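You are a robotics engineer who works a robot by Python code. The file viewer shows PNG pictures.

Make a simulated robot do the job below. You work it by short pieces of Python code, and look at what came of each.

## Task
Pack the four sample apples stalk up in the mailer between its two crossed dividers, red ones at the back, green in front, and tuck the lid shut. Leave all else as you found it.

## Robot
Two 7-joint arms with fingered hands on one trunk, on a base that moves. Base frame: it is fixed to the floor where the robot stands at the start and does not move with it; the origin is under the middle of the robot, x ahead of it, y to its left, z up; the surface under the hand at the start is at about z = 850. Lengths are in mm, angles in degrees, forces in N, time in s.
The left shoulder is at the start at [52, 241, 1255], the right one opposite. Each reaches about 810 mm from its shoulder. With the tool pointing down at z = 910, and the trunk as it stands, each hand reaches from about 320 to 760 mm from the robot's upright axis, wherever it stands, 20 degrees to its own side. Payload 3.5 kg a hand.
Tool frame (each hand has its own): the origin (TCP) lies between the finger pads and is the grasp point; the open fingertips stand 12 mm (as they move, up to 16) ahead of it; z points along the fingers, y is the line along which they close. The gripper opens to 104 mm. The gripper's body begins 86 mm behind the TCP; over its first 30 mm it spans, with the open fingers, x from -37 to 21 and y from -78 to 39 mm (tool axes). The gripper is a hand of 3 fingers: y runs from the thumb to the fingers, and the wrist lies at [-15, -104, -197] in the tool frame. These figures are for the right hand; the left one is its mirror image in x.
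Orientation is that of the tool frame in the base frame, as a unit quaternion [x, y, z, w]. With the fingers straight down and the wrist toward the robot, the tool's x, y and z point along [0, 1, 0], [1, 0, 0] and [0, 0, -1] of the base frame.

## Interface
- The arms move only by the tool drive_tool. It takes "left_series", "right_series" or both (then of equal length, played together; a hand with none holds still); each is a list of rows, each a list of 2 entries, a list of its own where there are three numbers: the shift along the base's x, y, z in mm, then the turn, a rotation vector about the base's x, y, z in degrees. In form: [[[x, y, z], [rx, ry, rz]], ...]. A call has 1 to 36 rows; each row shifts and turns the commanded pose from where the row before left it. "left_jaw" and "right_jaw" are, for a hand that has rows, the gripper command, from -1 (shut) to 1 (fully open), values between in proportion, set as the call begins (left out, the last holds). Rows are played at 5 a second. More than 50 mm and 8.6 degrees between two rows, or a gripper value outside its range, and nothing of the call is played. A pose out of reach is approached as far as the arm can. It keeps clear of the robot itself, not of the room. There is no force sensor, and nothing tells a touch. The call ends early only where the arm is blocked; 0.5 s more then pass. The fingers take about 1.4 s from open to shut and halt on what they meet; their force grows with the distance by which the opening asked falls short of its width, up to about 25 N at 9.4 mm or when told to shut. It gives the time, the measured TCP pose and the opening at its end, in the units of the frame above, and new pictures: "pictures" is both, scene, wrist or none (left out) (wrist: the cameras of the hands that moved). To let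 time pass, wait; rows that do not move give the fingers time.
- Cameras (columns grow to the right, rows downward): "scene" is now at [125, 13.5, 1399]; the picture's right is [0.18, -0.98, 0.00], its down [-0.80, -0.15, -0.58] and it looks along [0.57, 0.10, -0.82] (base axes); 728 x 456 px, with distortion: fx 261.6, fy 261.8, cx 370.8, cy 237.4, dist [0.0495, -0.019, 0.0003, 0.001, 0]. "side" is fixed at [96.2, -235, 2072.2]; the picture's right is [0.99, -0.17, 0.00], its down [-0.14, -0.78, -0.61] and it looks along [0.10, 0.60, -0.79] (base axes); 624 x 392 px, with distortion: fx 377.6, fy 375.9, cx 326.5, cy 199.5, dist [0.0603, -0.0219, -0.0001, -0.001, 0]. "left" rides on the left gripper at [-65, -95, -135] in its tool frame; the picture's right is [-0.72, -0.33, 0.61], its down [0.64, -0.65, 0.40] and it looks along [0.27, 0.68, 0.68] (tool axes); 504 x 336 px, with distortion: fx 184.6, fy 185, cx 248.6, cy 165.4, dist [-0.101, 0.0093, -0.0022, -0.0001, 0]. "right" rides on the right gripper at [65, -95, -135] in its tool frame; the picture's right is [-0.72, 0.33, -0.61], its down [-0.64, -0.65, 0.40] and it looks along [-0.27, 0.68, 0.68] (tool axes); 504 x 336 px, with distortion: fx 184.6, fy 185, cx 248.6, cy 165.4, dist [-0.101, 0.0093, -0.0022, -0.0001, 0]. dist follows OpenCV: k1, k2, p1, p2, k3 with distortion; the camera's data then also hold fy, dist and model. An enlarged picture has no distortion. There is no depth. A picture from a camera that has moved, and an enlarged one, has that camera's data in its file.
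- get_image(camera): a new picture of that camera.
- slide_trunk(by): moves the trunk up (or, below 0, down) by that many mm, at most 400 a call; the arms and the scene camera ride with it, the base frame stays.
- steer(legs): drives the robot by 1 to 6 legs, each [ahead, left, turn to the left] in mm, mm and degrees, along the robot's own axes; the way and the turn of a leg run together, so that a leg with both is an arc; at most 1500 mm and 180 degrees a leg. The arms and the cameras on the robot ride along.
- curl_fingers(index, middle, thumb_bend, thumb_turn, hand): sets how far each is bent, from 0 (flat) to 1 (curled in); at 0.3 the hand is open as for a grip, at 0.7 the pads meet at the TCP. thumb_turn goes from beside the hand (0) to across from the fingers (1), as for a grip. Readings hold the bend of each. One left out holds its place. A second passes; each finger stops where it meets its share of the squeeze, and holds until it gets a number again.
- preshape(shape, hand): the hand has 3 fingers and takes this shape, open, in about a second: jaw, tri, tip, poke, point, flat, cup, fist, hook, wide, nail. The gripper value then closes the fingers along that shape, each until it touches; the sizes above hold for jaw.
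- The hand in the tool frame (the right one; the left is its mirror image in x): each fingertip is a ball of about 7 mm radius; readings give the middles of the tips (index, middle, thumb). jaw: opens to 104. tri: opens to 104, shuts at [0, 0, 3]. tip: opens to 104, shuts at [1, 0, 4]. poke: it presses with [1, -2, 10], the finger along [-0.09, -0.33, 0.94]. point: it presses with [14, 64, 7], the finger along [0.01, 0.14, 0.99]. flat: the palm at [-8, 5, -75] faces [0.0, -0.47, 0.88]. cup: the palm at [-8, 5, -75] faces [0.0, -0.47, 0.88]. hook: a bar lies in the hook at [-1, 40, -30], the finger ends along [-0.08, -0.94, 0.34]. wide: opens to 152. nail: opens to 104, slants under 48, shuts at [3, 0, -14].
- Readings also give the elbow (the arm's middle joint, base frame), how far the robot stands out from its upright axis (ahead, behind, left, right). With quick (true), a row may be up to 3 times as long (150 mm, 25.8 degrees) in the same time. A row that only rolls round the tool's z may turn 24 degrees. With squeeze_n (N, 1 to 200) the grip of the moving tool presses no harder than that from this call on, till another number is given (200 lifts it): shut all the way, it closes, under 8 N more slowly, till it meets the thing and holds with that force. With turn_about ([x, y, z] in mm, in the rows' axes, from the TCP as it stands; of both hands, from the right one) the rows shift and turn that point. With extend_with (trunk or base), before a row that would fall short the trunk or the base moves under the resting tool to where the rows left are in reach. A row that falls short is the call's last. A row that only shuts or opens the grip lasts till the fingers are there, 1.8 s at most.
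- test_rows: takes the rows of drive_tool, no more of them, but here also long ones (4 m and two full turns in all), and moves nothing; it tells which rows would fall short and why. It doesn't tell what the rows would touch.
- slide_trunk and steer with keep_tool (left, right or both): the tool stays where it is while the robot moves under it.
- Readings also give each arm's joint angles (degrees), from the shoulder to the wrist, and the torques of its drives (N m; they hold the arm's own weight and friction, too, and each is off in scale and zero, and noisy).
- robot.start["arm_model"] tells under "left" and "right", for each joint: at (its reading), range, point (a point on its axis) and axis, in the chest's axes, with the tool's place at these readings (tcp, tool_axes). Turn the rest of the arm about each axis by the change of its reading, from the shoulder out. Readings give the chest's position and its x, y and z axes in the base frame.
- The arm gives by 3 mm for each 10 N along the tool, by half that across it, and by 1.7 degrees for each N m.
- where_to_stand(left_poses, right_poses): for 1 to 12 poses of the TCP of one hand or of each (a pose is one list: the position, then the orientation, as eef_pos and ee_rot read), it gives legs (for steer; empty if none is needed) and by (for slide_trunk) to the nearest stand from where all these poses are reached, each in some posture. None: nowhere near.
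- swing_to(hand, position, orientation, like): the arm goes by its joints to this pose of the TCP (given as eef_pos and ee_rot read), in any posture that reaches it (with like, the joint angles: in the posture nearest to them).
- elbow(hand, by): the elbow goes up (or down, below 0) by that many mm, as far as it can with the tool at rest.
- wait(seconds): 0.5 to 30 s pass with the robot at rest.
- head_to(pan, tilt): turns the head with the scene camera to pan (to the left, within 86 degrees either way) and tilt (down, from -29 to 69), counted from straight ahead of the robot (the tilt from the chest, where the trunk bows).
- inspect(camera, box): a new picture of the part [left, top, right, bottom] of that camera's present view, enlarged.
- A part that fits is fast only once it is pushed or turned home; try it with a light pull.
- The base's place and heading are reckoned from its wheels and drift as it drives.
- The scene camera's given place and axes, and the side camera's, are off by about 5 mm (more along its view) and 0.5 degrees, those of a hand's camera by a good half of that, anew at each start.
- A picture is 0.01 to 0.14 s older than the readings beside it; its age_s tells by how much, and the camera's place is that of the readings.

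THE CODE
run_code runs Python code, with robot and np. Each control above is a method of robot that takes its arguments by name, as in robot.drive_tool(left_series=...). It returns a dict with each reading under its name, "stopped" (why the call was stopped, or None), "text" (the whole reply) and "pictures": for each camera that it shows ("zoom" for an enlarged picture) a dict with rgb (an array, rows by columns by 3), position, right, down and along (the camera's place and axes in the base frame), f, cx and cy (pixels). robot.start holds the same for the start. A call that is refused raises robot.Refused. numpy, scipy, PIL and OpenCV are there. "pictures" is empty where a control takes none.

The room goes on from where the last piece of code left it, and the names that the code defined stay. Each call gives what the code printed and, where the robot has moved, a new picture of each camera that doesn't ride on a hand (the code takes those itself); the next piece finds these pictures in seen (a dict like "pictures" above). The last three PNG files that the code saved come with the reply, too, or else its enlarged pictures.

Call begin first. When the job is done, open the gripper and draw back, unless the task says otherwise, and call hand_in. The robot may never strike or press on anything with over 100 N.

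Request:
begin()

```text
The code runs in /workdir/runs/start0.
time: 0.0
left_eef_pos: [356.6, 347.7, 1035.7]
left_ee_rot: [0.707, 0.707, -0.001, 0.001]
left_gripper_width: 103.5
left_shape: jaw
left_bend: [0.3, 0.3, 0.3, 0.97]
left_fingertips: [[-5.8, 57.7, 3.7], [10.0, 59.2, 3.6], [-0.4, -60.4, 2.2]]
left_joint angles: [-4.5, 55.1, 21.7, 143.8, 52.5, -92.3, 32.5]
left_joint torques: [3.68, 6.89, 3.78, 1.75, -0.18, 0.54, 0.03]
left_elbow: [48.8, 495.5, 1088.4]
right_eef_pos: [477.2, -27.3, 1072.6]
right_ee_rot: [0.707, 0.707, 0.0, 0.0]
right_gripper_width: 103.5
right_shape: jaw
right_bend: [0.3, 0.3, 0.3, 0.97]
right_fingertips: [[6.2, 58.1, 2.2], [-11.3, 59.4, 3.7], [0.3, -59.8, 1.9]]
right_joint angles: [86.2, 19.6, -77.6, 110.7, -132.3, 99.1, -97.3]
right_joint torques: [8.75, 0.43, 4.49, 0.11, -0.52, -0.07, -0.01]
right_elbow: [343.3, -314.7, 1217.3]
trunk travel left (down, up): [-351.0, 403.0]
robot x, y, heading: [0.7, -0.9, -0.1]
stands out: [554.0, 240.0, 572.0, 374.0]
chest position: [31.8, -0.4, 1256.9]
chest axes: [[0.9959, 0.0, -0.09], [0.0, 1.0, 0.0], [0.09, 0.0, 0.9959]]
head pan, tilt: [10.4, 54.7]
at 0 s; pictures: scene, side
```

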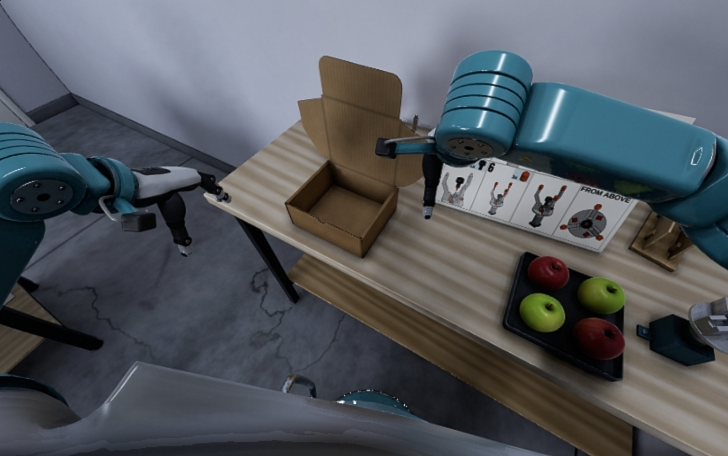

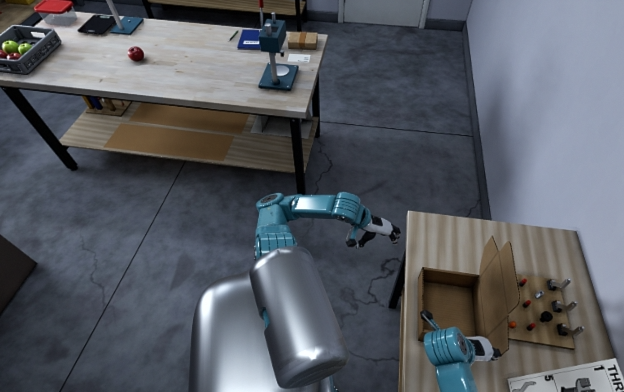

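```python
from PIL import Image
import json
print(robot.start.keys())
for k,v in robot.start['pictures'].items():
    print(k,{a:b for a,b in v.items() if a!='rgb'})
print(robot.start['arm_model'])
r=robot.inspect(camera='scene',box=[260,40,460,270])
r=robot.inspect(camera='scene',box=[480,180,728,400])
r=robot.inspect(camera='side',box=[400,200,624,392])
```

```text
dict_keys(['stopped', 'text', 'time', 'left_eef_pos', 'left_ee_rot', 'left_gripper_width', 'left_shape', 'left_bend', 'left_fingertips', 'left_joint angles', 'left_joint torques', 'left_elbow', 'right_eef_pos', 'right_ee_rot', 'right_gripper_width', 'right_shape', 'right_bend', 'right_fingertips', 'right_joint angles', 'right_joint torques', 'right_elbow', 'trunk travel left (down, up)', 'robot x, y, heading', 'stands out', 'chest position', 'chest axes', 'head pan, tilt', 'pictures', 'arm_model'])
scene {'position': array([ 125. ,   13.5, 1399. ]), 'right': array([ 0.1805, -0.9836,  0.    ]), 'down': array([-0.803 , -0.1473, -0.5774]), 'along': array([ 0.568 ,  0.1042, -0.8164]), 'f': 261.6, 'cx': 370.8, 'cy': 237.4, 'fy': 261.8, 'dist': array([ 0.0495, -0.019 ,  0.0003,  0.001 ,  0.    ]), 'model': 'radial', 'age_s': 0.029}
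right {'position': array([ 382.3,   37.4, 1206.9]), 'right': array([ 0.3264, -0.7183,  0.6144]), 'down': array([-0.6524, -0.6415, -0.4034]), 'along': array([ 0.684 , -0.2691, -0.6781]), 'f': 184.6, 'cx': 248.6, 'cy': 165.4, 'fy': 185.0, 'dist': array([-1.01e-01,  9.30e-03, -2.20e-03, -1.00e-04,  0.00e+00]), 'model': 'radial', 'age_s': 0.039}
left {'position': array([ 261.3,  283.4, 1170.2]), 'right': array([-0.3258, -0.7199, -0.6129]), 'down': array([-0.6534,  0.64  , -0.4044]), 'along': array([ 0.6833,  0.2687, -0.6789]), 'f': 184.6, 'cx': 248.6, 'cy': 165.4, 'fy': 185.0, 'dist': array([-1.01e-01,  9.30e-03, -2.20e-03, -1.00e-04,  0.00e+00]), 'model': 'radial', 'age_s': 0.038}
side {'position': array([  96.2, -235. , 2072.2]), 'right': array([ 0.9853, -0.1709,  0.    ]), 'down': array([-0.1355, -0.7809, -0.6098]), 'along': array([ 0.1042,  0.6008, -0.7926]), 'f': 377.6, 'cx': 326.5, 'cy': 199.5, 'fy': 375.9, 'dist': array([ 0.0603, -0.0219, -0.0001, -0.001 ,  0.    ]), 'model': 'radial', 'age_s': 0.08}
{'left': {'at': [-4.55, 55.09, 21.73, 143.81, 52.52, -92.34, 32.5], 'range': [[-66.0, 170.0], [-23.0, 147.0], [-147.0, 147.0], [2.0, 144.0], [-164.0, 164.0], [-115.0, 115.0], [-172.0, 172.0]], 'point': [[20.0, 173.5, 0.0], [20.0, 240.5, 0.0], [15.9, 314.7, -51.6], [33.6, 493.9, -165.5], [108.1, 464.9, -116.8], [221.2, 363.3, -4.0], [258.1, 363.3, -44.8]], 'axis': [[0.0, -1.0, 0.0], [0.9969, 0.0, -0.0793], [0.0454, -0.8201, 0.5704], [0.3087, -0.5316, -0.7888], [-0.5976, 0.5368, -0.5956], [-0.3994, -0.8434, -0.3594], [-0.6702, 0.0012, 0.7421]], 'slides': [False, False, False, False, False, False, False], 'tcp': [342.7, 348.0, -191.2], 'tool_axes': [[0.0008, 1.0, -0.0009], [0.9961, -0.0007, 0.0886], [0.0886, -0.0009, -0.9961]]}, 'right': {'at': [86.2, 19.61, -77.6, 110.69, -132.26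, 99.12, -97.34], 'range': [[-66.0, 170.0], [-23.0, 147.0], [-147.0, 147.0], [2.0, 144.0], [-164.0, 164.0], [-115.0, 115.0], [-172.0, 172.0]], 'point': [[20.0, -173.5, 0.0], [20.0, -240.5, 0.0], [105.0, -270.9, -5.7], [313.3, -315.3, -13.3], [340.9, -227.7, 5.0], [338.4, -42.3, 43.2], [375.4, -42.3, 2.5]], 'axis': [[0.0, -1.0, 0.0], [-0.0664, 0.0, -0.9978], [0.9399, -0.3356, -0.0625], [-0.0071, -0.2022, 0.9793], [-0.0128, 0.9793, 0.2021], [-0.7352, 0.1278, -0.6657], [0.6712, 0.0, -0.7413]], 'slides': [False, False, False, False, False, False, False], 'tcp': [460.2, -27.2, -143.8], 'tool_axes': [[0.0, 1.0, 0.0], [0.9959, 0.0, 0.0899], [0.0899, 0.0, -0.9959]]}}
at 0 s; pictures: 002_zoom.png, 003_zoom.png, 004_zoom.png
```

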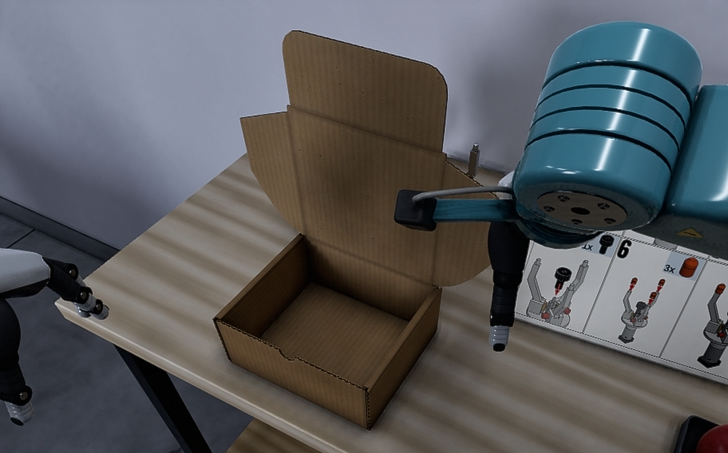

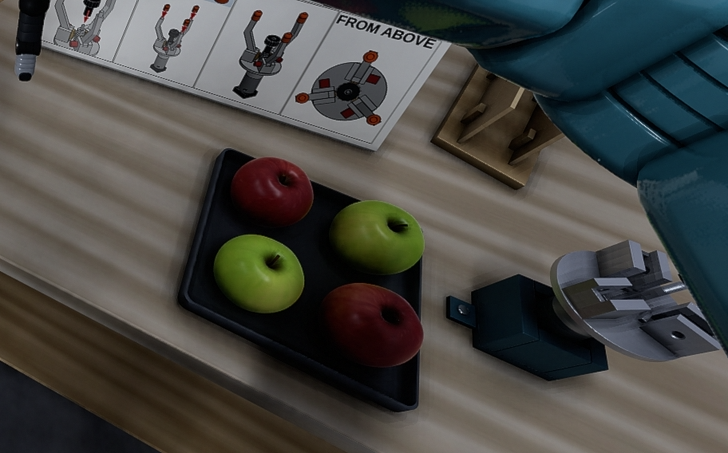

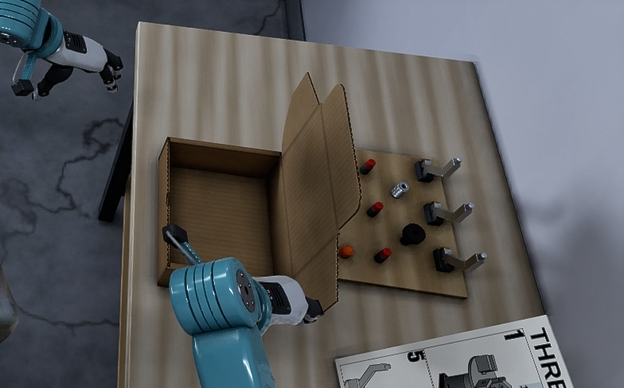

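```python
import time, cv2
from scipy.spatial.transform import Rotation as R
def ray(p,uv):
    K=np.array([[p['f'],0,p['cx']],[0,p.get('fy',p['f']),p['cy']],[0,0,1.]])
    d=p.get('dist',None)
    d=np.zeros(5) if d is None else np.array(d,float)
    xy=cv2.undistortPointsIter(np.array([[uv]],float),K,d,None,None,(cv2.TERM_CRITERIA_COUNT|cv2.TERM_CRITERIA_EPS,100,1e-9))[0,0]
    v=p['right']*xy[0]+p['down']*xy[1]+p['along']
    return np.array(p['position'],float),v/np.linalg.norm(v)
def hit(p,uv,z=850):
    o,v=ray(p,uv); return o+v*(z-o[2])/v[2]
def proj(p,X):
    X=np.atleast_2d(np.array(X,float))-p['position']
    c=np.stack([X@p['right'],X@p['down'],X@p['along']],1)
    K=np.array([[p['f'],0,p['cx']],[0,p.get('fy',p['f']),p['cy']],[0,0,1.]])
    d=p.get('dist',None)
    d=np.zeros(5) if d is None else np.array(d,float)
    uv,_=cv2.projectPoints(c,np.zeros(3),np.zeros(3),K,d)
    return uv[:,0]
def tri(*obs):
    A=np.zeros((3,3));b=np.zeros(3);rs=[]
    for p,uv in obs:
        o,v=ray(p,uv);M=np.eye(3)-np.outer(v,v);A+=M;b+=M@o;rs.append((o,M))
    X=np.linalg.solve(A,b)
    return X,[round(float(np.linalg.norm(M@(X-o))),1) for o,M in rs]
def save(p,name,s=1):
    im=Image.fromarray(p['rgb'] if isinstance(p,dict) else p)
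    if s!=1: im=im.resize((int(im.width*s),int(im.height*s)),Image.LANCZOS)
    im.save(name+'.png')
np.set_printoptions(precision=1,suppress=True)
S0=robot.start['pictures']['scene']
for n,uv in dict(boxfl=(294,224),boxfr=(362,257),tabl=(205,194),trayfl=(503,328),trayfr=(620,381),rack1=(629,250),rack2=(672,270),vise=(642,330)).items():
    print(n,hit(S0,uv))
r=robot.head_to(pan=-40,tilt=50)
print(r['text'])
a=robot.get_image(camera='right');save(a['pictures']['right'],'r',2)
a=robot.get_image(camera='left');save(a['pictures']['left'],'l',2)
```

```text
boxfl [513.  292.2 850. ]
boxfr [445.5  94.1 850. ]
tabl [570.9 577.8 850. ]
trayfl [ 333.4 -222.   850. ]
trayfr [ 275.8 -416.5  850. ]
rack1 [ 582.9 -535.4  850. ]
rack2 [ 541.7 -610.7  850. ]
vise [ 381.9 -490.9  850. ]
time: 1.6
left_eef_pos: [356.6, 347.7, 1035.7]
left_ee_rot: [0.707, 0.707, -0.001, 0.001]
left_gripper_width: 103.5
left_shape: jaw
left_bend: [0.3, 0.3, 0.3, 0.97]
left_fingertips: [[-5.8, 57.7, 3.7], [10.0, 59.2, 3.6], [-0.4, -60.4, 2.2]]
left_joint angles: [-4.5, 55.1, 21.7, 143.8, 52.5, -92.3, 32.5]
left_joint torques: [3.74, 7.04, 3.75, 1.86, -0.14, 0.53, 0.03]
left_elbow: [48.8, 495.5, 1088.4]
right_eef_pos: [477.2, -27.3, 1072.6]
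right_ee_rot: [0.707, 0.707, 0.0, 0.0]
right_gripper_width: 103.5
right_shape: jaw
right_bend: [0.3, 0.3, 0.3, 0.97]
right_fingertips: [[6.2, 58.1, 2.2], [-11.3, 59.4, 3.7], [0.3, -59.8, 1.9]]
right_joint angles: [86.2, 19.6, -77.6, 110.7, -132.3, 99.1, -97.3]
right_joint torques: [8.42, 0.5, 4.85, 0.39, -0.55, -0.13, -0.03]
right_elbow: [343.3, -314.7, 1217.3]
trunk travel left (down, up): [-351.0, 403.0]
robot x, y, heading: [0.7, -0.9, -0.1]
stands out: [554.0, 240.0, 572.0, 374.0]
chest position: [31.8, -0.4, 1256.9]
chest axes: [[0.9959, 0.0, -0.09], [0.0, 1.0, 0.0], [0.09, 0.0, 0.9959]]
head pan, tilt: [-40.1, 50.0]
at 2 s; pictures: scene, side, r.png, l.png
```

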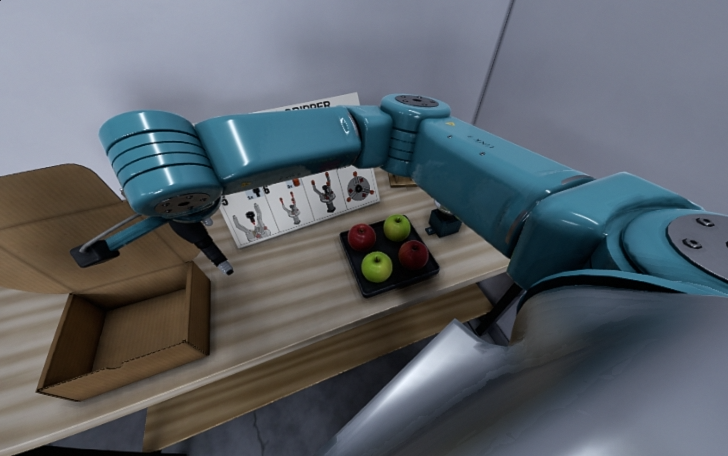

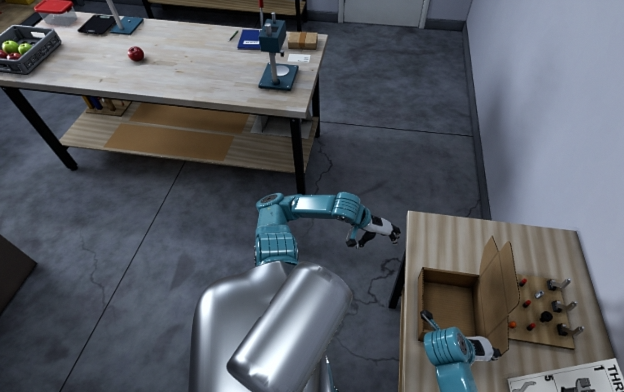

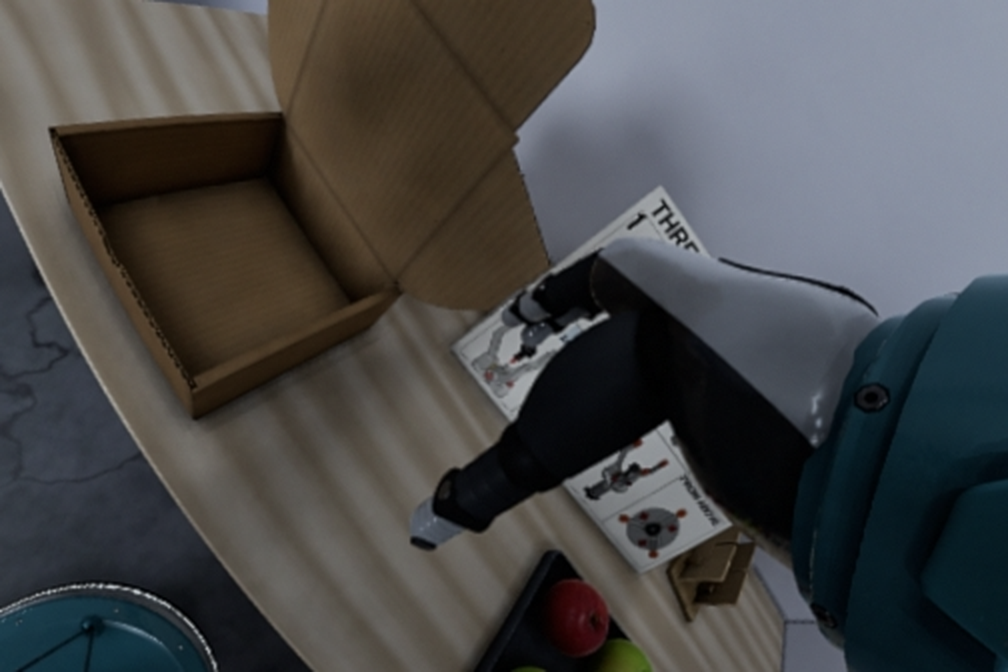

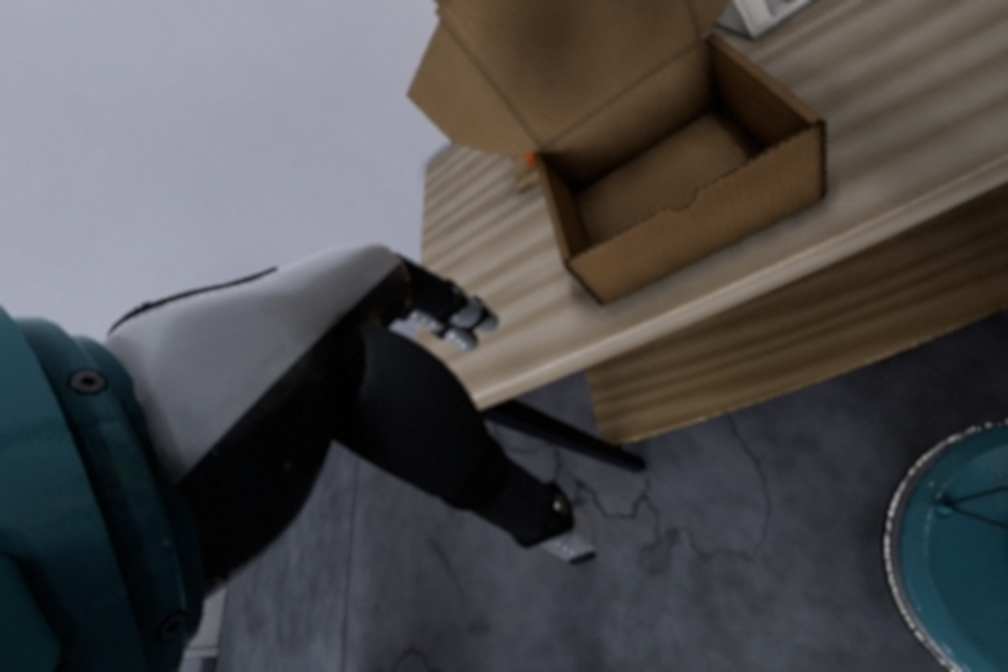

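```python
ST={'r':r}
def upd(r):
    ST['r']=r; return r
def pose(h):
    r=ST['r']; return np.array(r[h+'_eef_pos'],float),R.from_quat(r[h+'_ee_rot'])
def rows_to(p0,R0,p1,R1,step=30,astep=6):
    d=np.array(p1,float)-p0; rv=(R1*R0.inv()).as_rotvec(degrees=True)
    n=int(max(1,np.ceil(np.linalg.norm(d)/step),np.ceil(np.linalg.norm(rv)/astep)))
    return [[(d/n).tolist(),(rv/n).tolist()] for _ in range(n)]
def brief(r,h):
    print(h,'t',r['time'],'pos',r[h+'_eef_pos'],'rot',r[h+'_ee_rot'],'w',r[h+'_gripper_width'],'stop',r['stopped'])
def play(h,rows,jaw=None,**kw):
    r=None
    for i in range(0,len(rows),36):
        a={h+'_series':rows[i:i+36]}
        if jaw is not None: a[h+'_jaw']=jaw
        r=upd(robot.drive_tool(**a,**kw))
        if r['stopped']: 
            print('STOPPED',r['stopped']); break
    return r
def move(h,p=None,Q=None,step=30,astep=6,jaw=None,quiet=False,**kw):
    p0,R0=pose(h)
    rows=rows_to(p0,R0,p0 if p is None else p,R0 if Q is None else Q,step,astep)
    r=play(h,rows,jaw,**kw)
    if not quiet: brief(r,h)
    return r
def test(h,wps):
    p0,R0=pose(h);rows=[]
    for p,Q in wps:
        Q=R0 if Q is None else Q
        rows.append([(np.array(p,float)-p0).tolist(),(Q*R0.inv()).as_rotvec(degrees=True).tolist()]);p0=np.array(p,float);R0=Q
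    t=robot.test_rows(**{h+'_series':rows}); print(t['text']); return t
Rdown=R.from_matrix(np.array([[0,1,0],[1,0,0],[0,0,-1.]]).T)
def Rz(a): return R.from_euler('z',a,degrees=True)
def img(c,s=None,name=None):
    p=robot.get_image(camera=c)['pictures'][c]
    if s: save(p,name or c,s)
    return p
def zoom(c,box):
    return robot.inspect(camera=c,box=[int(b) for b in box])['pictures']['zoom']
test('right',[([370,-380,1130],Rz(-35)*Rdown)])
```

```text
every row is in reach
right fingertips at the last pose, as now bent (base frame): [[422.0, -408.0, 1127.0], [413.0, -423.0, 1126.0], [322.0, -346.0, 1128.0]]
at 2 s; pictures: scene, side
```

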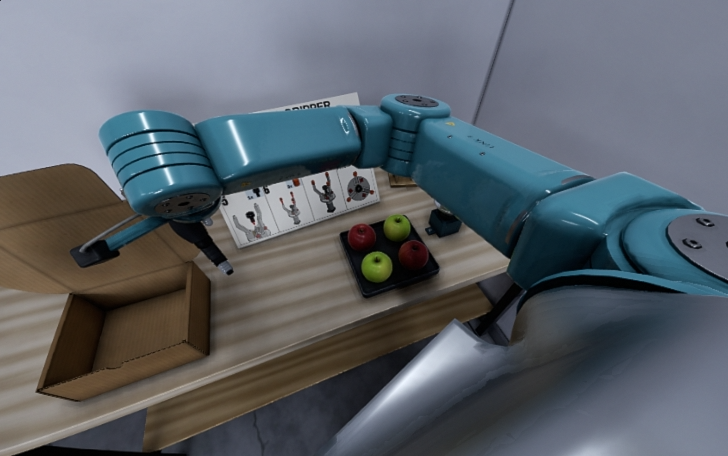

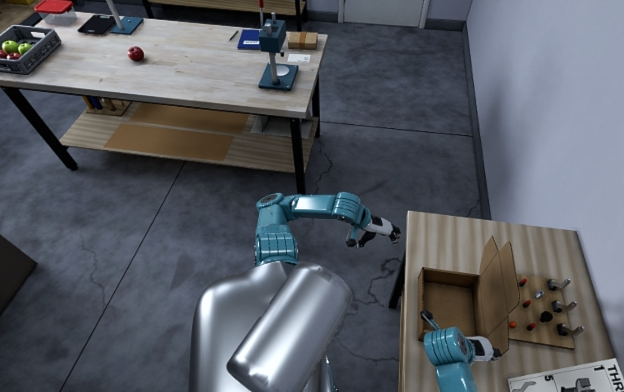

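```python
r=move('right',[370,-380,1130],Rz(-35)*Rdown)
print(r['right_elbow'],r['right_joint angles'])
PR1=img('right',2,'r')
```

```text
right t 4.6 pos [370.6, -379.7, 1128.1] rot [0.886, 0.463, 0.001, -0.001] w 103.5 stop None
[101.1, -540.9, 1264.2] [91.8, 86.5, -69.3, 140.3, -114.0, 98.8, -96.7]
at 5 s; pictures: scene, side, r.png
```

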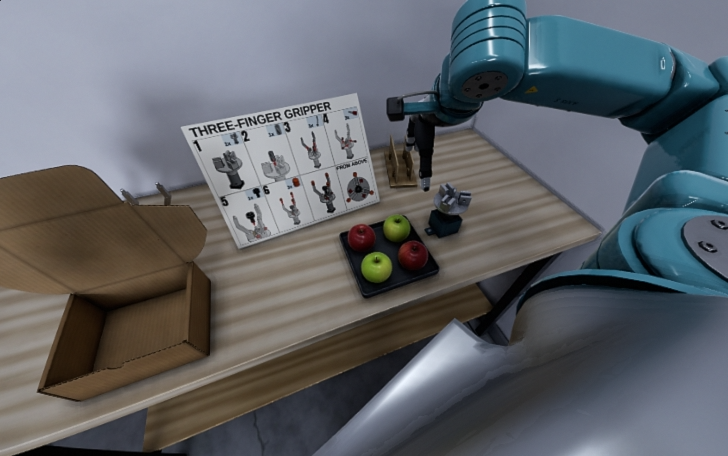

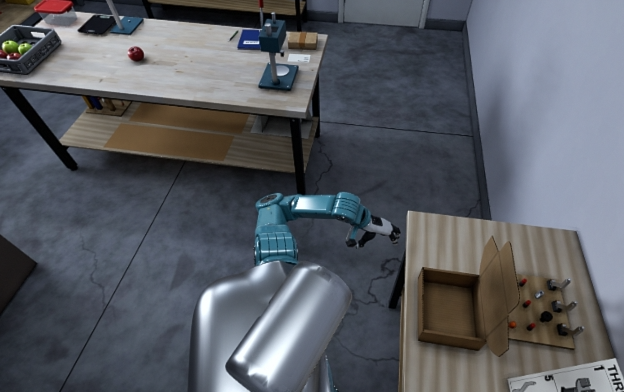

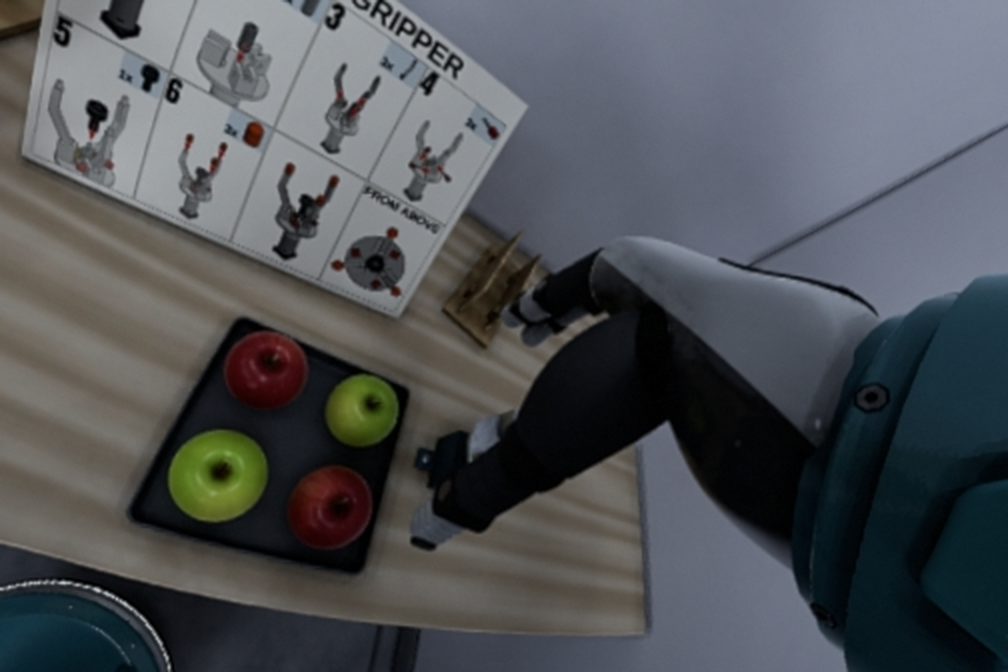

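```python
S1=seen['scene']
Z1=zoom('scene',[360,125,450,195])
Z2=zoom('right',[205,100,290,185])
Z3=zoom('scene',[0,150,260,420])
```

```text
at 5 s; pictures: 014_zoom.png, 015_zoom.png, 016_zoom.png
```

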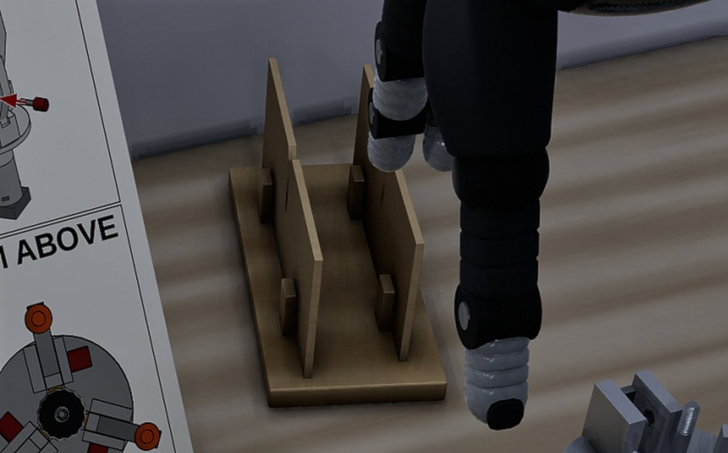

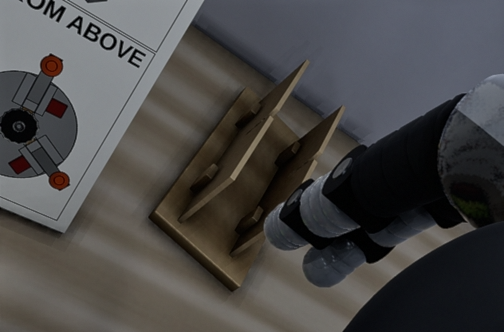

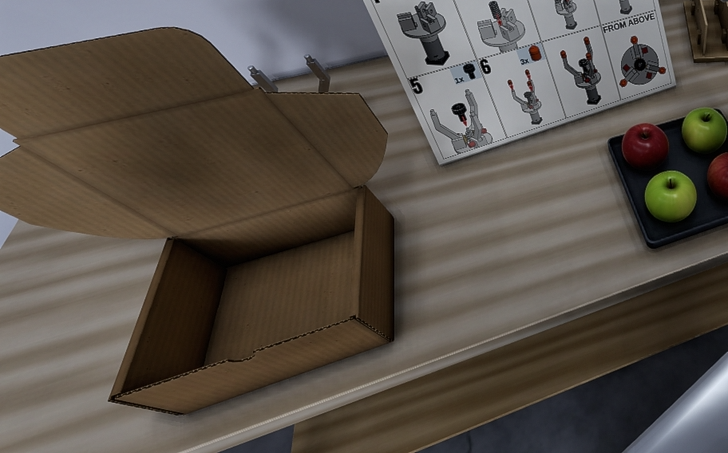

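```python
r=upd(robot.head_to(pan=15,tilt=45))
S2=r['pictures']['scene']
ZA=zoom('scene',[280,90,480,330])
ZB=zoom('side',[405,228,535,362])
ZC=zoom('left',[190,0,430,170])
for z in (ZA,ZB,ZC): print({a:b for a,b in z.items() if a!='rgb'},z['rgb'].shape)
```

```text
{'position': array([ 132.1,   21.7, 1414.6]), 'right': array([ 0.3, -1. ,  0. ]), 'down': array([-0.7, -0.2, -0.7]), 'along': array([ 0.7,  0.2, -0.7]), 'f': 499.7, 'cx': 346.9, 'cy': 277.6, 'age_s': 0.039} (453, 728, 3)
{'position': array([  96.2, -235. , 2072.2]), 'right': array([ 1. , -0.2,  0. ]), 'down': array([-0.1, -0.8, -0.6]), 'along': array([ 0.1,  0.6, -0.8]), 'f': 1101.6, 'cx': -101.2, 'cy': -82.4, 'age_s': 0.124} (388, 624, 3)
{'position': array([ 261.3,  283.4, 1170.2]), 'right': array([-0.3, -0.7, -0.6]), 'down': array([-0.7,  0.6, -0.4]), 'along': array([ 0.7,  0.3, -0.7]), 'f': 289.5, 'cx': 124.0, 'cy': 322.7, 'age_s': 0.049} (332, 504, 3)
at 6 s; pictures: scene, side, 018_zoom.png, 019_zoom.png, 020_zoom.png
```

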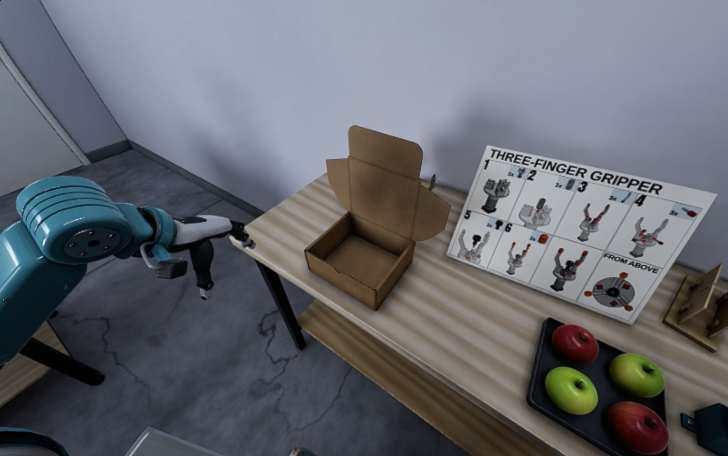

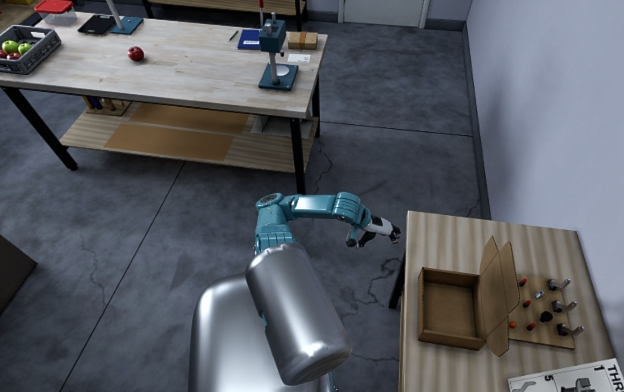

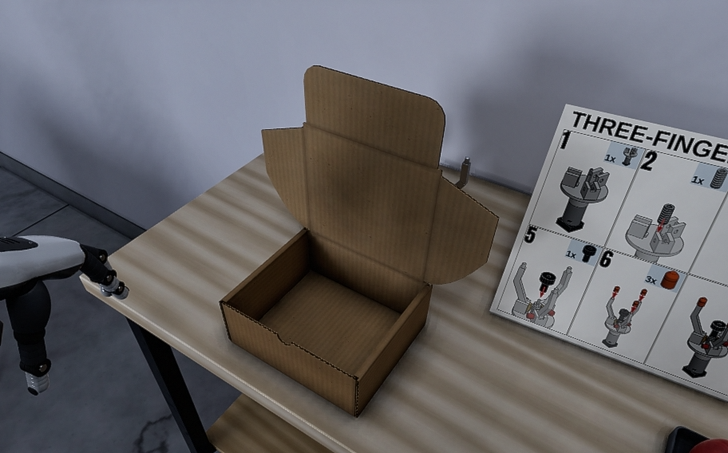

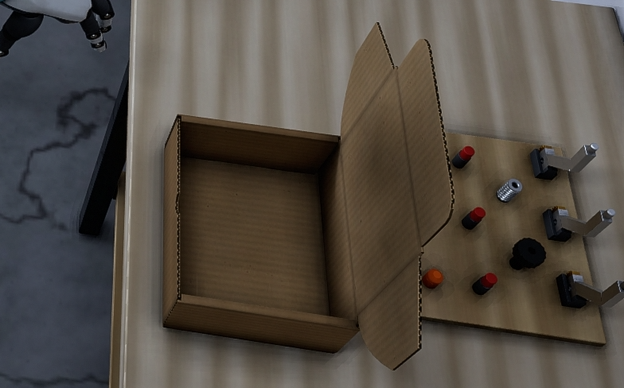

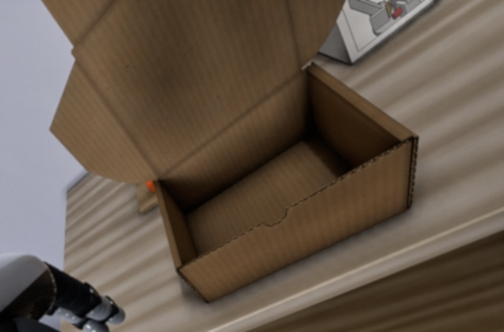

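```python
pts=dict(FLt=[(ZA,(220,302)),(ZB,(179,115)),(ZC,(178,270))],
FRt=[(ZA,(358,378)),(ZB,(179,300)),(ZC,(416,137))],
BLt=[(ZA,(305,229)),(ZB,(339,136)),(ZC,(155,181))],
BRt=[(ZA,(431,285)),(ZB,(358,324)),(ZC,(311,63))],
FLb=[(ZA,(230,339)),(ZB,(165,146)),(ZC,(209,302))],
FRb=[(ZA,(357,416)),(ZB,(164,326)),(ZC,(410,207))],
LcL=[(ZA,(305,123)),(ZB,(397,68)),(ZC,(73,52))],
LcR=[(ZA,(440,170)),(ZB,(422,247))],
WL=[(ZA,(262,129)),(ZB,(378,22)),(ZC,(50,130))],
WR=[(ZA,(498,217)),(ZB,(420,348))],
WR2=[(ZA,(487,262)),(ZB,(394,370))],
TL=[(ZA,(314,65)),(ZB,(426,39))],
TR=[(ZA,(436,100)),(ZB,(453,208))])
P={}
for k,o in pts.items():
    P[k],e=tri(*o);print(k,P[k],e)
for a,b in [('FLt','FRt'),('BLt','BRt'),('FLt','BLt'),('FRt','BRt'),('FLt','FLb'),('FRt','FRb'),('BLt','LcL'),('BRt','LcR'),('LcL','LcR'),('LcL','WL'),('LcR','WR')]:
    d=P[b]-P[a];print(a,b,d,round(np.linalg.norm(d),1),round(np.degrees(np.arctan2(d[1],d[0])),1))
```

```text
FLt [511.8 292.1 931.3] [2.5, 2.5, 4.0]
FRt [440.3  89.1 937.6] [2.9, 3.6, 4.9]
BLt [680.4 233.1 934.9] [1.3, 2.6, 2.5]
BRt [610.9  32.7 937.1] [1.8, 3.8, 3.0]
FLb [509.1 290.7 854.8] [3.4, 3.2, 6.0]
FRb [440.1  88.7 855.9] [2.9, 3.8, 4.3]
LcL [ 678.2  221.8 1110.4] [1.4, 1.3, 1.0]
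LcR [ 622.7   47.  1105.4] [1.7, 1.7]
WL [ 704.1  294.  1077.2] [0.5, 0.5, 0.8]
WR [ 598.8  -26.3 1071. ] [0.0, 0.0]
WR2 [ 599.9  -27.1 1002.5] [0.6, 0.6]
TL [ 674.8  208.7 1184.9] [2.9, 2.9]
TR [ 623.7   56.9 1182.6] [3.5, 3.5]
FLt FRt [ -71.5 -203.     6.3] 215.3 -109.4
BLt BRt [ -69.5 -200.4    2.2] 212.1 -109.1
FLt BLt [168.6 -59.    3.6] 178.7 -19.3
FRt BRt [170.6 -56.4  -0.4] 179.7 -18.3
FLt FLb [ -2.7  -1.4 -76.5] 76.6 -153.3
FRt FRb [ -0.2  -0.4 -81.7] 81.7 -113.6
BLt LcL [ -2.1 -11.3 175.5] 175.9 -100.7
BRt LcR [ 11.9  14.3 168.2] 169.3 50.4
LcL LcR [ -55.5 -174.8   -5.1] 183.4 -107.6
LcL WL [ 25.8  72.2 -33.2] 83.5 70.3
LcR WR [-24.  -73.3 -34.4] 84.5 -108.1
at 6 s; pictures: none, as the robot has not moved
```

```python
pts=dict(D1nt=[(Z1,(318,261)),(Z2,(232,178))],D1ft=[(Z1,(272,58)),(Z2,(307,61))],D1nb=[(Z1,(308,377)),(Z2,(182,219))],
D2ft=[(Z1,(368,65)),(Z2,(343,106))],D2nb=[(Z1,(403,361)),(Z2,(234,254))],
Rnl=[(Z1,(268,388)),(Z2,(152,215))],Rnr=[(Z1,(446,383)),(Z2,(238,284))],
A_redL=[(S1,(361,237)),(PR1,(133,185))],A_grL=[(S1,(376.5,267)),(PR1,(109,238))],A_grR=[(S1,(396.5,228)),(PR1,(180.5,205))],A_redR=[(S1,(413,255)),(PR1,(165,253.5))],
signTR=[(S1,(357,93)),(PR1,(264,52.5))],signBR=[(S1,(380,202)),(PR1,(199,158))],signBL=[(S1,(238,248)),(PR1,(11,79))])
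for k,o in pts.items():
    P[k],e=tri(*o);print(k,P[k],e)
print(hit(Z1,(420,244),P['D1nt'][2]))
print(hit(S1,(604,233)),hit(S1,(474,127)),hit(S1,(0,455)))
```

```text
D1nt [ 592.4 -564.9  923.1] [0.5, 0.5]
D1ft [ 707.6 -639.4  952.3] [0.6, 0.6]
D1nb [ 597.7 -571.2  847.1] [0.5, 0.5]
D2ft [ 711.9 -717.7  918.1] [1.2, 1.2]
D2nb [ 575.9 -620.2  846. ] [0.4, 0.4]
Rnl [ 575.3 -521.2  879.6] [0.5, 0.5]
Rnr [ 544.9 -616.7  851.7] [1.1, 1.1]
A_redL [ 460.9 -311.1  890.9] [0.4, 0.4]
A_grL [ 366.5 -282.   889.1] [0.7, 0.7]
A_grR [ 427.4 -404.7  886.9] [1.3, 1.3]
A_redR [ 335.9 -373.4  888.1] [0.9, 0.9]
signTR [ 680.7 -483.5 1127. ] [0.1, 0.1]
signBR [ 573.4 -474.5  838.2] [2.6, 2.6]
signBL [660.  -57.9 856.5] [1.9, 1.9]
[ 570.3 -612.9  923.1]
[  70.2 -851.2  850. ] [  653.8 -1074.    850. ] [506.2 418.3 850. ]
at 6 s; pictures: none, as the robot has not moved
```

```python
Q=R.from_euler('x',-25,degrees=True)*R.from_euler('y',25,degrees=True)*Rdown
test('left',[([340,400,1080],Q)])
r=move('left',[340,400,1080],Q)
PL=img('left',2,'l');print(PL['position'],PL['along'])
```

```text
every row is in reach
left fingertips at the last pose, as now bent (base frame): [[391.0, 383.0, 1058.0], [392.0, 398.0, 1050.0], [286.0, 410.0, 1101.0]]
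left t 7.9 pos [339.9, 399.6, 1082.4] rot [0.708, 0.641, -0.298, 0.0] w 103.5 stop None
[ 310.4  410.8 1256.6] [ 0.3 -0.1 -0.9]
at 8 s; pictures: scene, side, l.png
```

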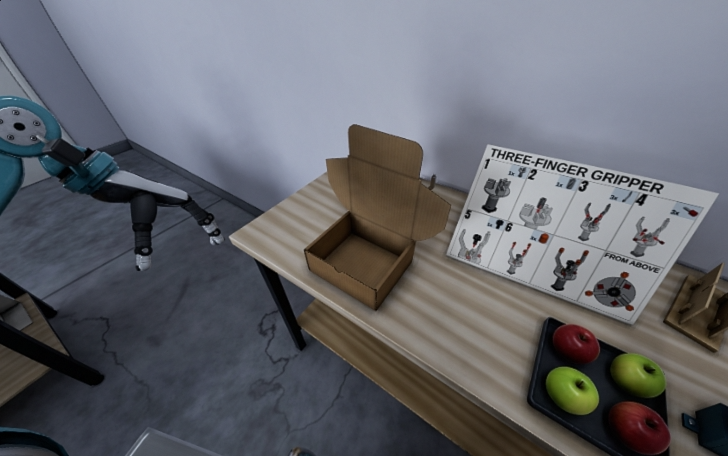

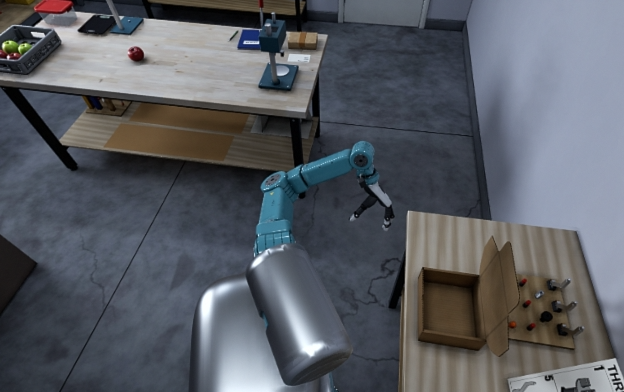

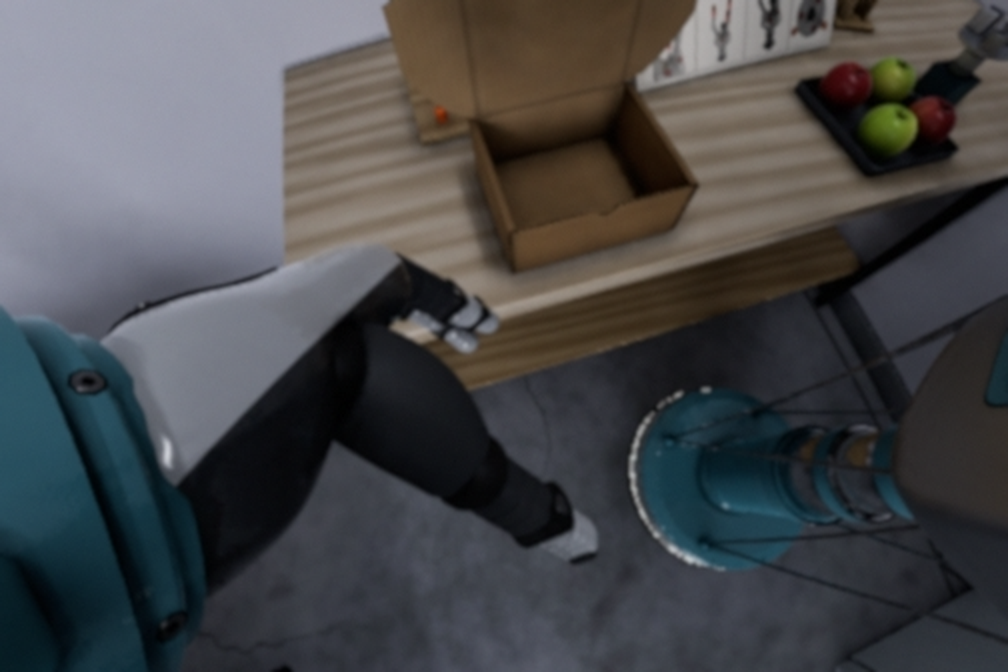

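```python
YAW=-19.2
def T(u,v,z=0): return Rz(YAW).apply([u,v,z])
def iT(X): return Rz(-YAW).apply(X)
for k in P: print(k,iT(P[k]))
print('baseboard',iT(hit(PR1,(190,325),0)),iT(hit(PL,(420,165),0)),iT(hit(PL,(455,215),0)))
print('table right end',iT(hit(S1,(604,233))),iT(hit(S1,(474,127))),iT(hit(PR1,(323,316))))
print('table left end',iT(hit(S2,(229,237))),iT(hit(ZB,(620,8))))
print('base',[hit(PL,uv,200) for uv in [(315,240),(345,194),(360,285)]])
print('shelf',iT(tri((PL,(428,133)),(S0,(633,428)))[0]))
```

```text
FLt [387.2 444.2 931.3]
FRt [386.5 228.9 937.6]
BLt [565.9 443.9 934.9]
BRt [566.2 231.8 937.1]
FLb [385.1 442.  854.8]
FRb [386.5 228.5 855.9]
LcL [ 567.6  432.5 1110.4]
LcR [ 572.6  249.2 1105.4]
WL [ 568.2  509.2 1077.2]
WR [ 574.1  172.1 1071. ]
WR2 [ 575.4  171.7 1002.5]
TL [ 568.6  419.  1184.9]
TR [ 570.3  258.9 1182.6]
D1nt [ 745.2 -338.7  923.1]
D1ft [ 878.5 -371.1  952.3]
D1nb [ 752.3 -342.9  847.1]
D2ft [ 908.3 -443.7  918.1]
D2nb [ 747.8 -396.3  846. ]
Rnl [ 714.7 -303.1  879.6]
Rnr [ 717.4 -403.2  851.7]
A_redL [ 537.5 -142.3  890.9]
A_grL [ 438.8 -145.8  889.1]
A_grR [ 536.7 -241.6  886.9]
A_redR [ 440.1 -242.2  888.1]
signTR [ 801.9 -232.8 1127. ]
signBR [ 697.5 -259.5  838.2]
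signBL [642.4 162.4 856.5]
baseboard [ 175.  -728.4    0. ] [ 280.  -766.7    0. ] [-135.5 -841.7    0. ]
table right end [ 346.2 -780.8  850. ] [ 970.6 -799.2  850. ] [ 354.2 -784.1  850. ]
table left end [344.9 736.8 850. ] [976.6 743.7 850. ]
base [array([125.9, 203.3, 200. ]), array([217.5, -97.9, 200. ]), array([-187.3,  155.3,  200. ])]
shelf [ 464.  -636.4  346.2]
at 8 s; pictures: none, as the robot has not moved
```

```python
r=move('left',[330,330,1110],Rdown)
r=move('right',[400,-280,1130],Rz(0)*Rdown)
print(r['right_elbow'],r['stands out'])
w=robot.where_to_stand(right_poses=[list(T(815,-350,910))+list((Rz(YAW+90)*Rdown).as_quat()),list(T(815,-400,1030))+list((Rz(YAW+90)*Rdown).as_quat())])
print(w['text'])
```

```text
left t 9.5 pos [333.3, 340.8, 1105.3] rot [0.712, 0.701, -0.044, 0.0] w 103.5 stop None
right t 11.0 pos [400.6, -280.4, 1130.9] rot [0.709, 0.705, -0.003, 0.001] w 103.5 stop None
[152.7, -523.6, 1261.8] [477.0, 240.0, 599.0, 591.0]
legs: [[0.0, -450.0, 0.0], [0.0, 0.0, 30.0]]
by: -100.0
at 11 s; pictures: scene, side
```

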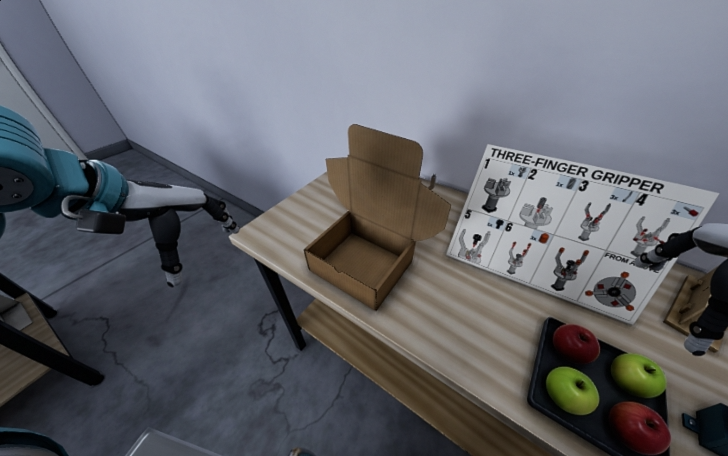

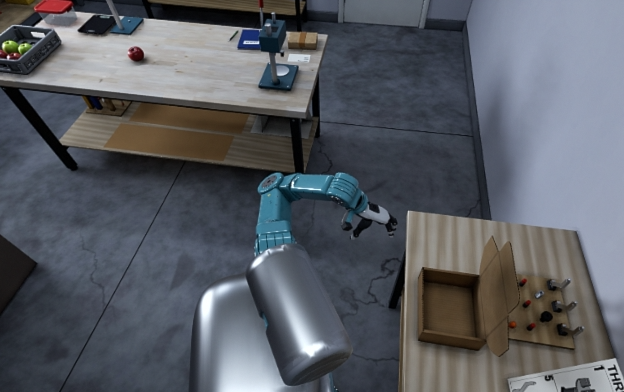

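```python
r=upd(robot.steer(legs=[[0,0,-19.1],[70,-120,0]]))
print(r['text'])
r=upd(robot.head_to(pan=-15,tilt=40))
S3=r['pictures']['scene']
```

```text
time: 14.0
left_eef_pos: [455.9, 74.8, 1104.1]
left_ee_rot: [0.819, 0.573, -0.043, -0.007]
left_gripper_width: 103.5
left_shape: jaw
left_bend: [0.3, 0.3, 0.3, 0.97]
left_fingertips: [[-5.8, 57.7, 3.7], [10.0, 59.2, 3.6], [-0.4, -60.4, 2.2]]
left_joint angles: [1.0, 66.5, 31.1, 143.9, 74.7, -97.4, 40.7]
left_joint torques: [3.44, 7.32, 3.88, -0.01, -0.15, 0.48, 0.02]
left_elbow: [266.8, 331.5, 1146.3]
right_eef_pos: [314.7, -534.6, 1130.9]
right_ee_rot: [0.817, 0.576, -0.001, 0.001]
right_gripper_width: 103.5
right_shape: jaw
right_bend: [0.3, 0.3, 0.3, 0.97]
right_fingertips: [[6.2, 58.1, 2.2], [-11.3, 59.4, 3.7], [0.3, -59.8, 1.9]]
right_joint angles: [94.8, 75.7, -71.1, 138.5, -109.1, 85.4, -117.6]
right_joint torques: [4.67, 0.72, 3.88, -2.0, -0.44, -0.3, 0.0]
right_elbow: [-0.5, -688.6, 1263.9]
trunk travel left (down, up): [-351.0, 403.0]
robot x, y, heading: [28.5, -140.7, -19.3]
stands out: [477.0, 240.0, 599.0, 592.0]
chest position: [60.7, -147.4, 1256.0]
chest axes: [[0.9407, -0.3269, -0.0906], [0.3282, 0.9446, 0.0001], [0.0855, -0.0299, 0.9959]]
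head pan, tilt: [15.0, 45.0]
at 15 s; pictures: scene, side
```

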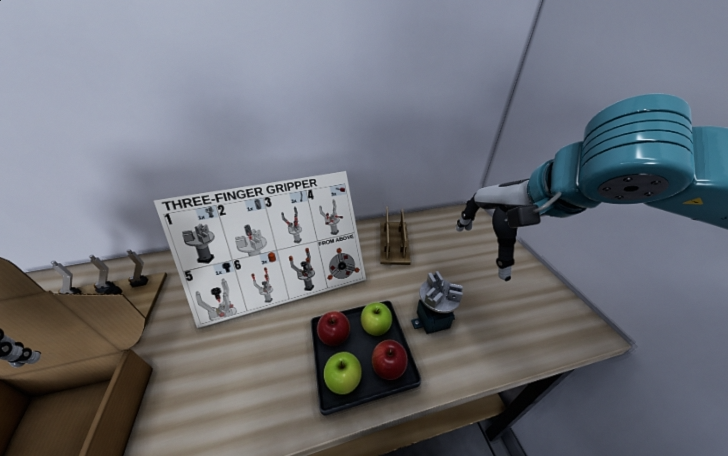

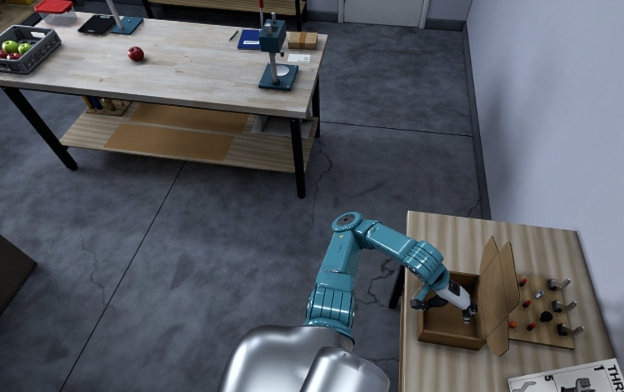

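```python
from scipy.optimize import least_squares
AM=robot.start['arm_model']
def chest(r=None):
    r=r or ST['r']; return np.array(r['chest position'],float),np.array(r['chest axes'],float)
def fk_c(h,q):
    m=AM[h]; Rt=np.eye(3); t=np.zeros(3); pts=[]
    for i in range(7):
        a=np.array(m['axis'][i]);a=a/np.linalg.norm(a);p=np.array(m['point'][i])
        pts.append(Rt@p+t)
        Ri=R.from_rotvec(a*np.radians(q[i]-m['at'][i])).as_matrix()
        t=t+Rt@(p-Ri@p);Rt=Rt@Ri
    return Rt@np.array(m['tcp'])+t,Rt@np.array(m['tool_axes']).T,np.array(pts)
def fk(h,q,ch=None):
    c,A=ch or chest(); p,M,pts=fk_c(h,q); B=A.T
    return c+B@p,B@M,c+pts@B.T
print(ST['r']['chest axes'])
for h in('left','right'):
    p,M,pts=fk(h,ST['r'][h+'_joint angles']);print(p,ST['r'][h+'_eef_pos'],pts[3],ST['r'][h+'_elbow'],R.from_matrix(M).as_quat().round(3).tolist())
Z4=zoom('scene',[355,195,445,275])
Z5=zoom('right',[130,60,250,160])
PR2=img('right',2,'r')
```

```text
[[0.9407, -0.3269, -0.0905], [0.3282, 0.9446, 0.0], [0.0855, -0.0297, 0.9959]]
[ 456.7   76.3 1103.6] [455.9, 74.9, 1104.1] [ 266.9  334.6 1146. ] [268.1, 333.0, 1145.9] [0.819, 0.572, -0.044, -0.007]
[ 315.9 -533.  1131.2] [314.7, -534.6, 1131.0] [   2.1 -684.  1262.8] [-0.5, -688.6, 1263.9] [0.817, 0.576, -0.001, 0.0]
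at 15 s; pictures: r.png
```

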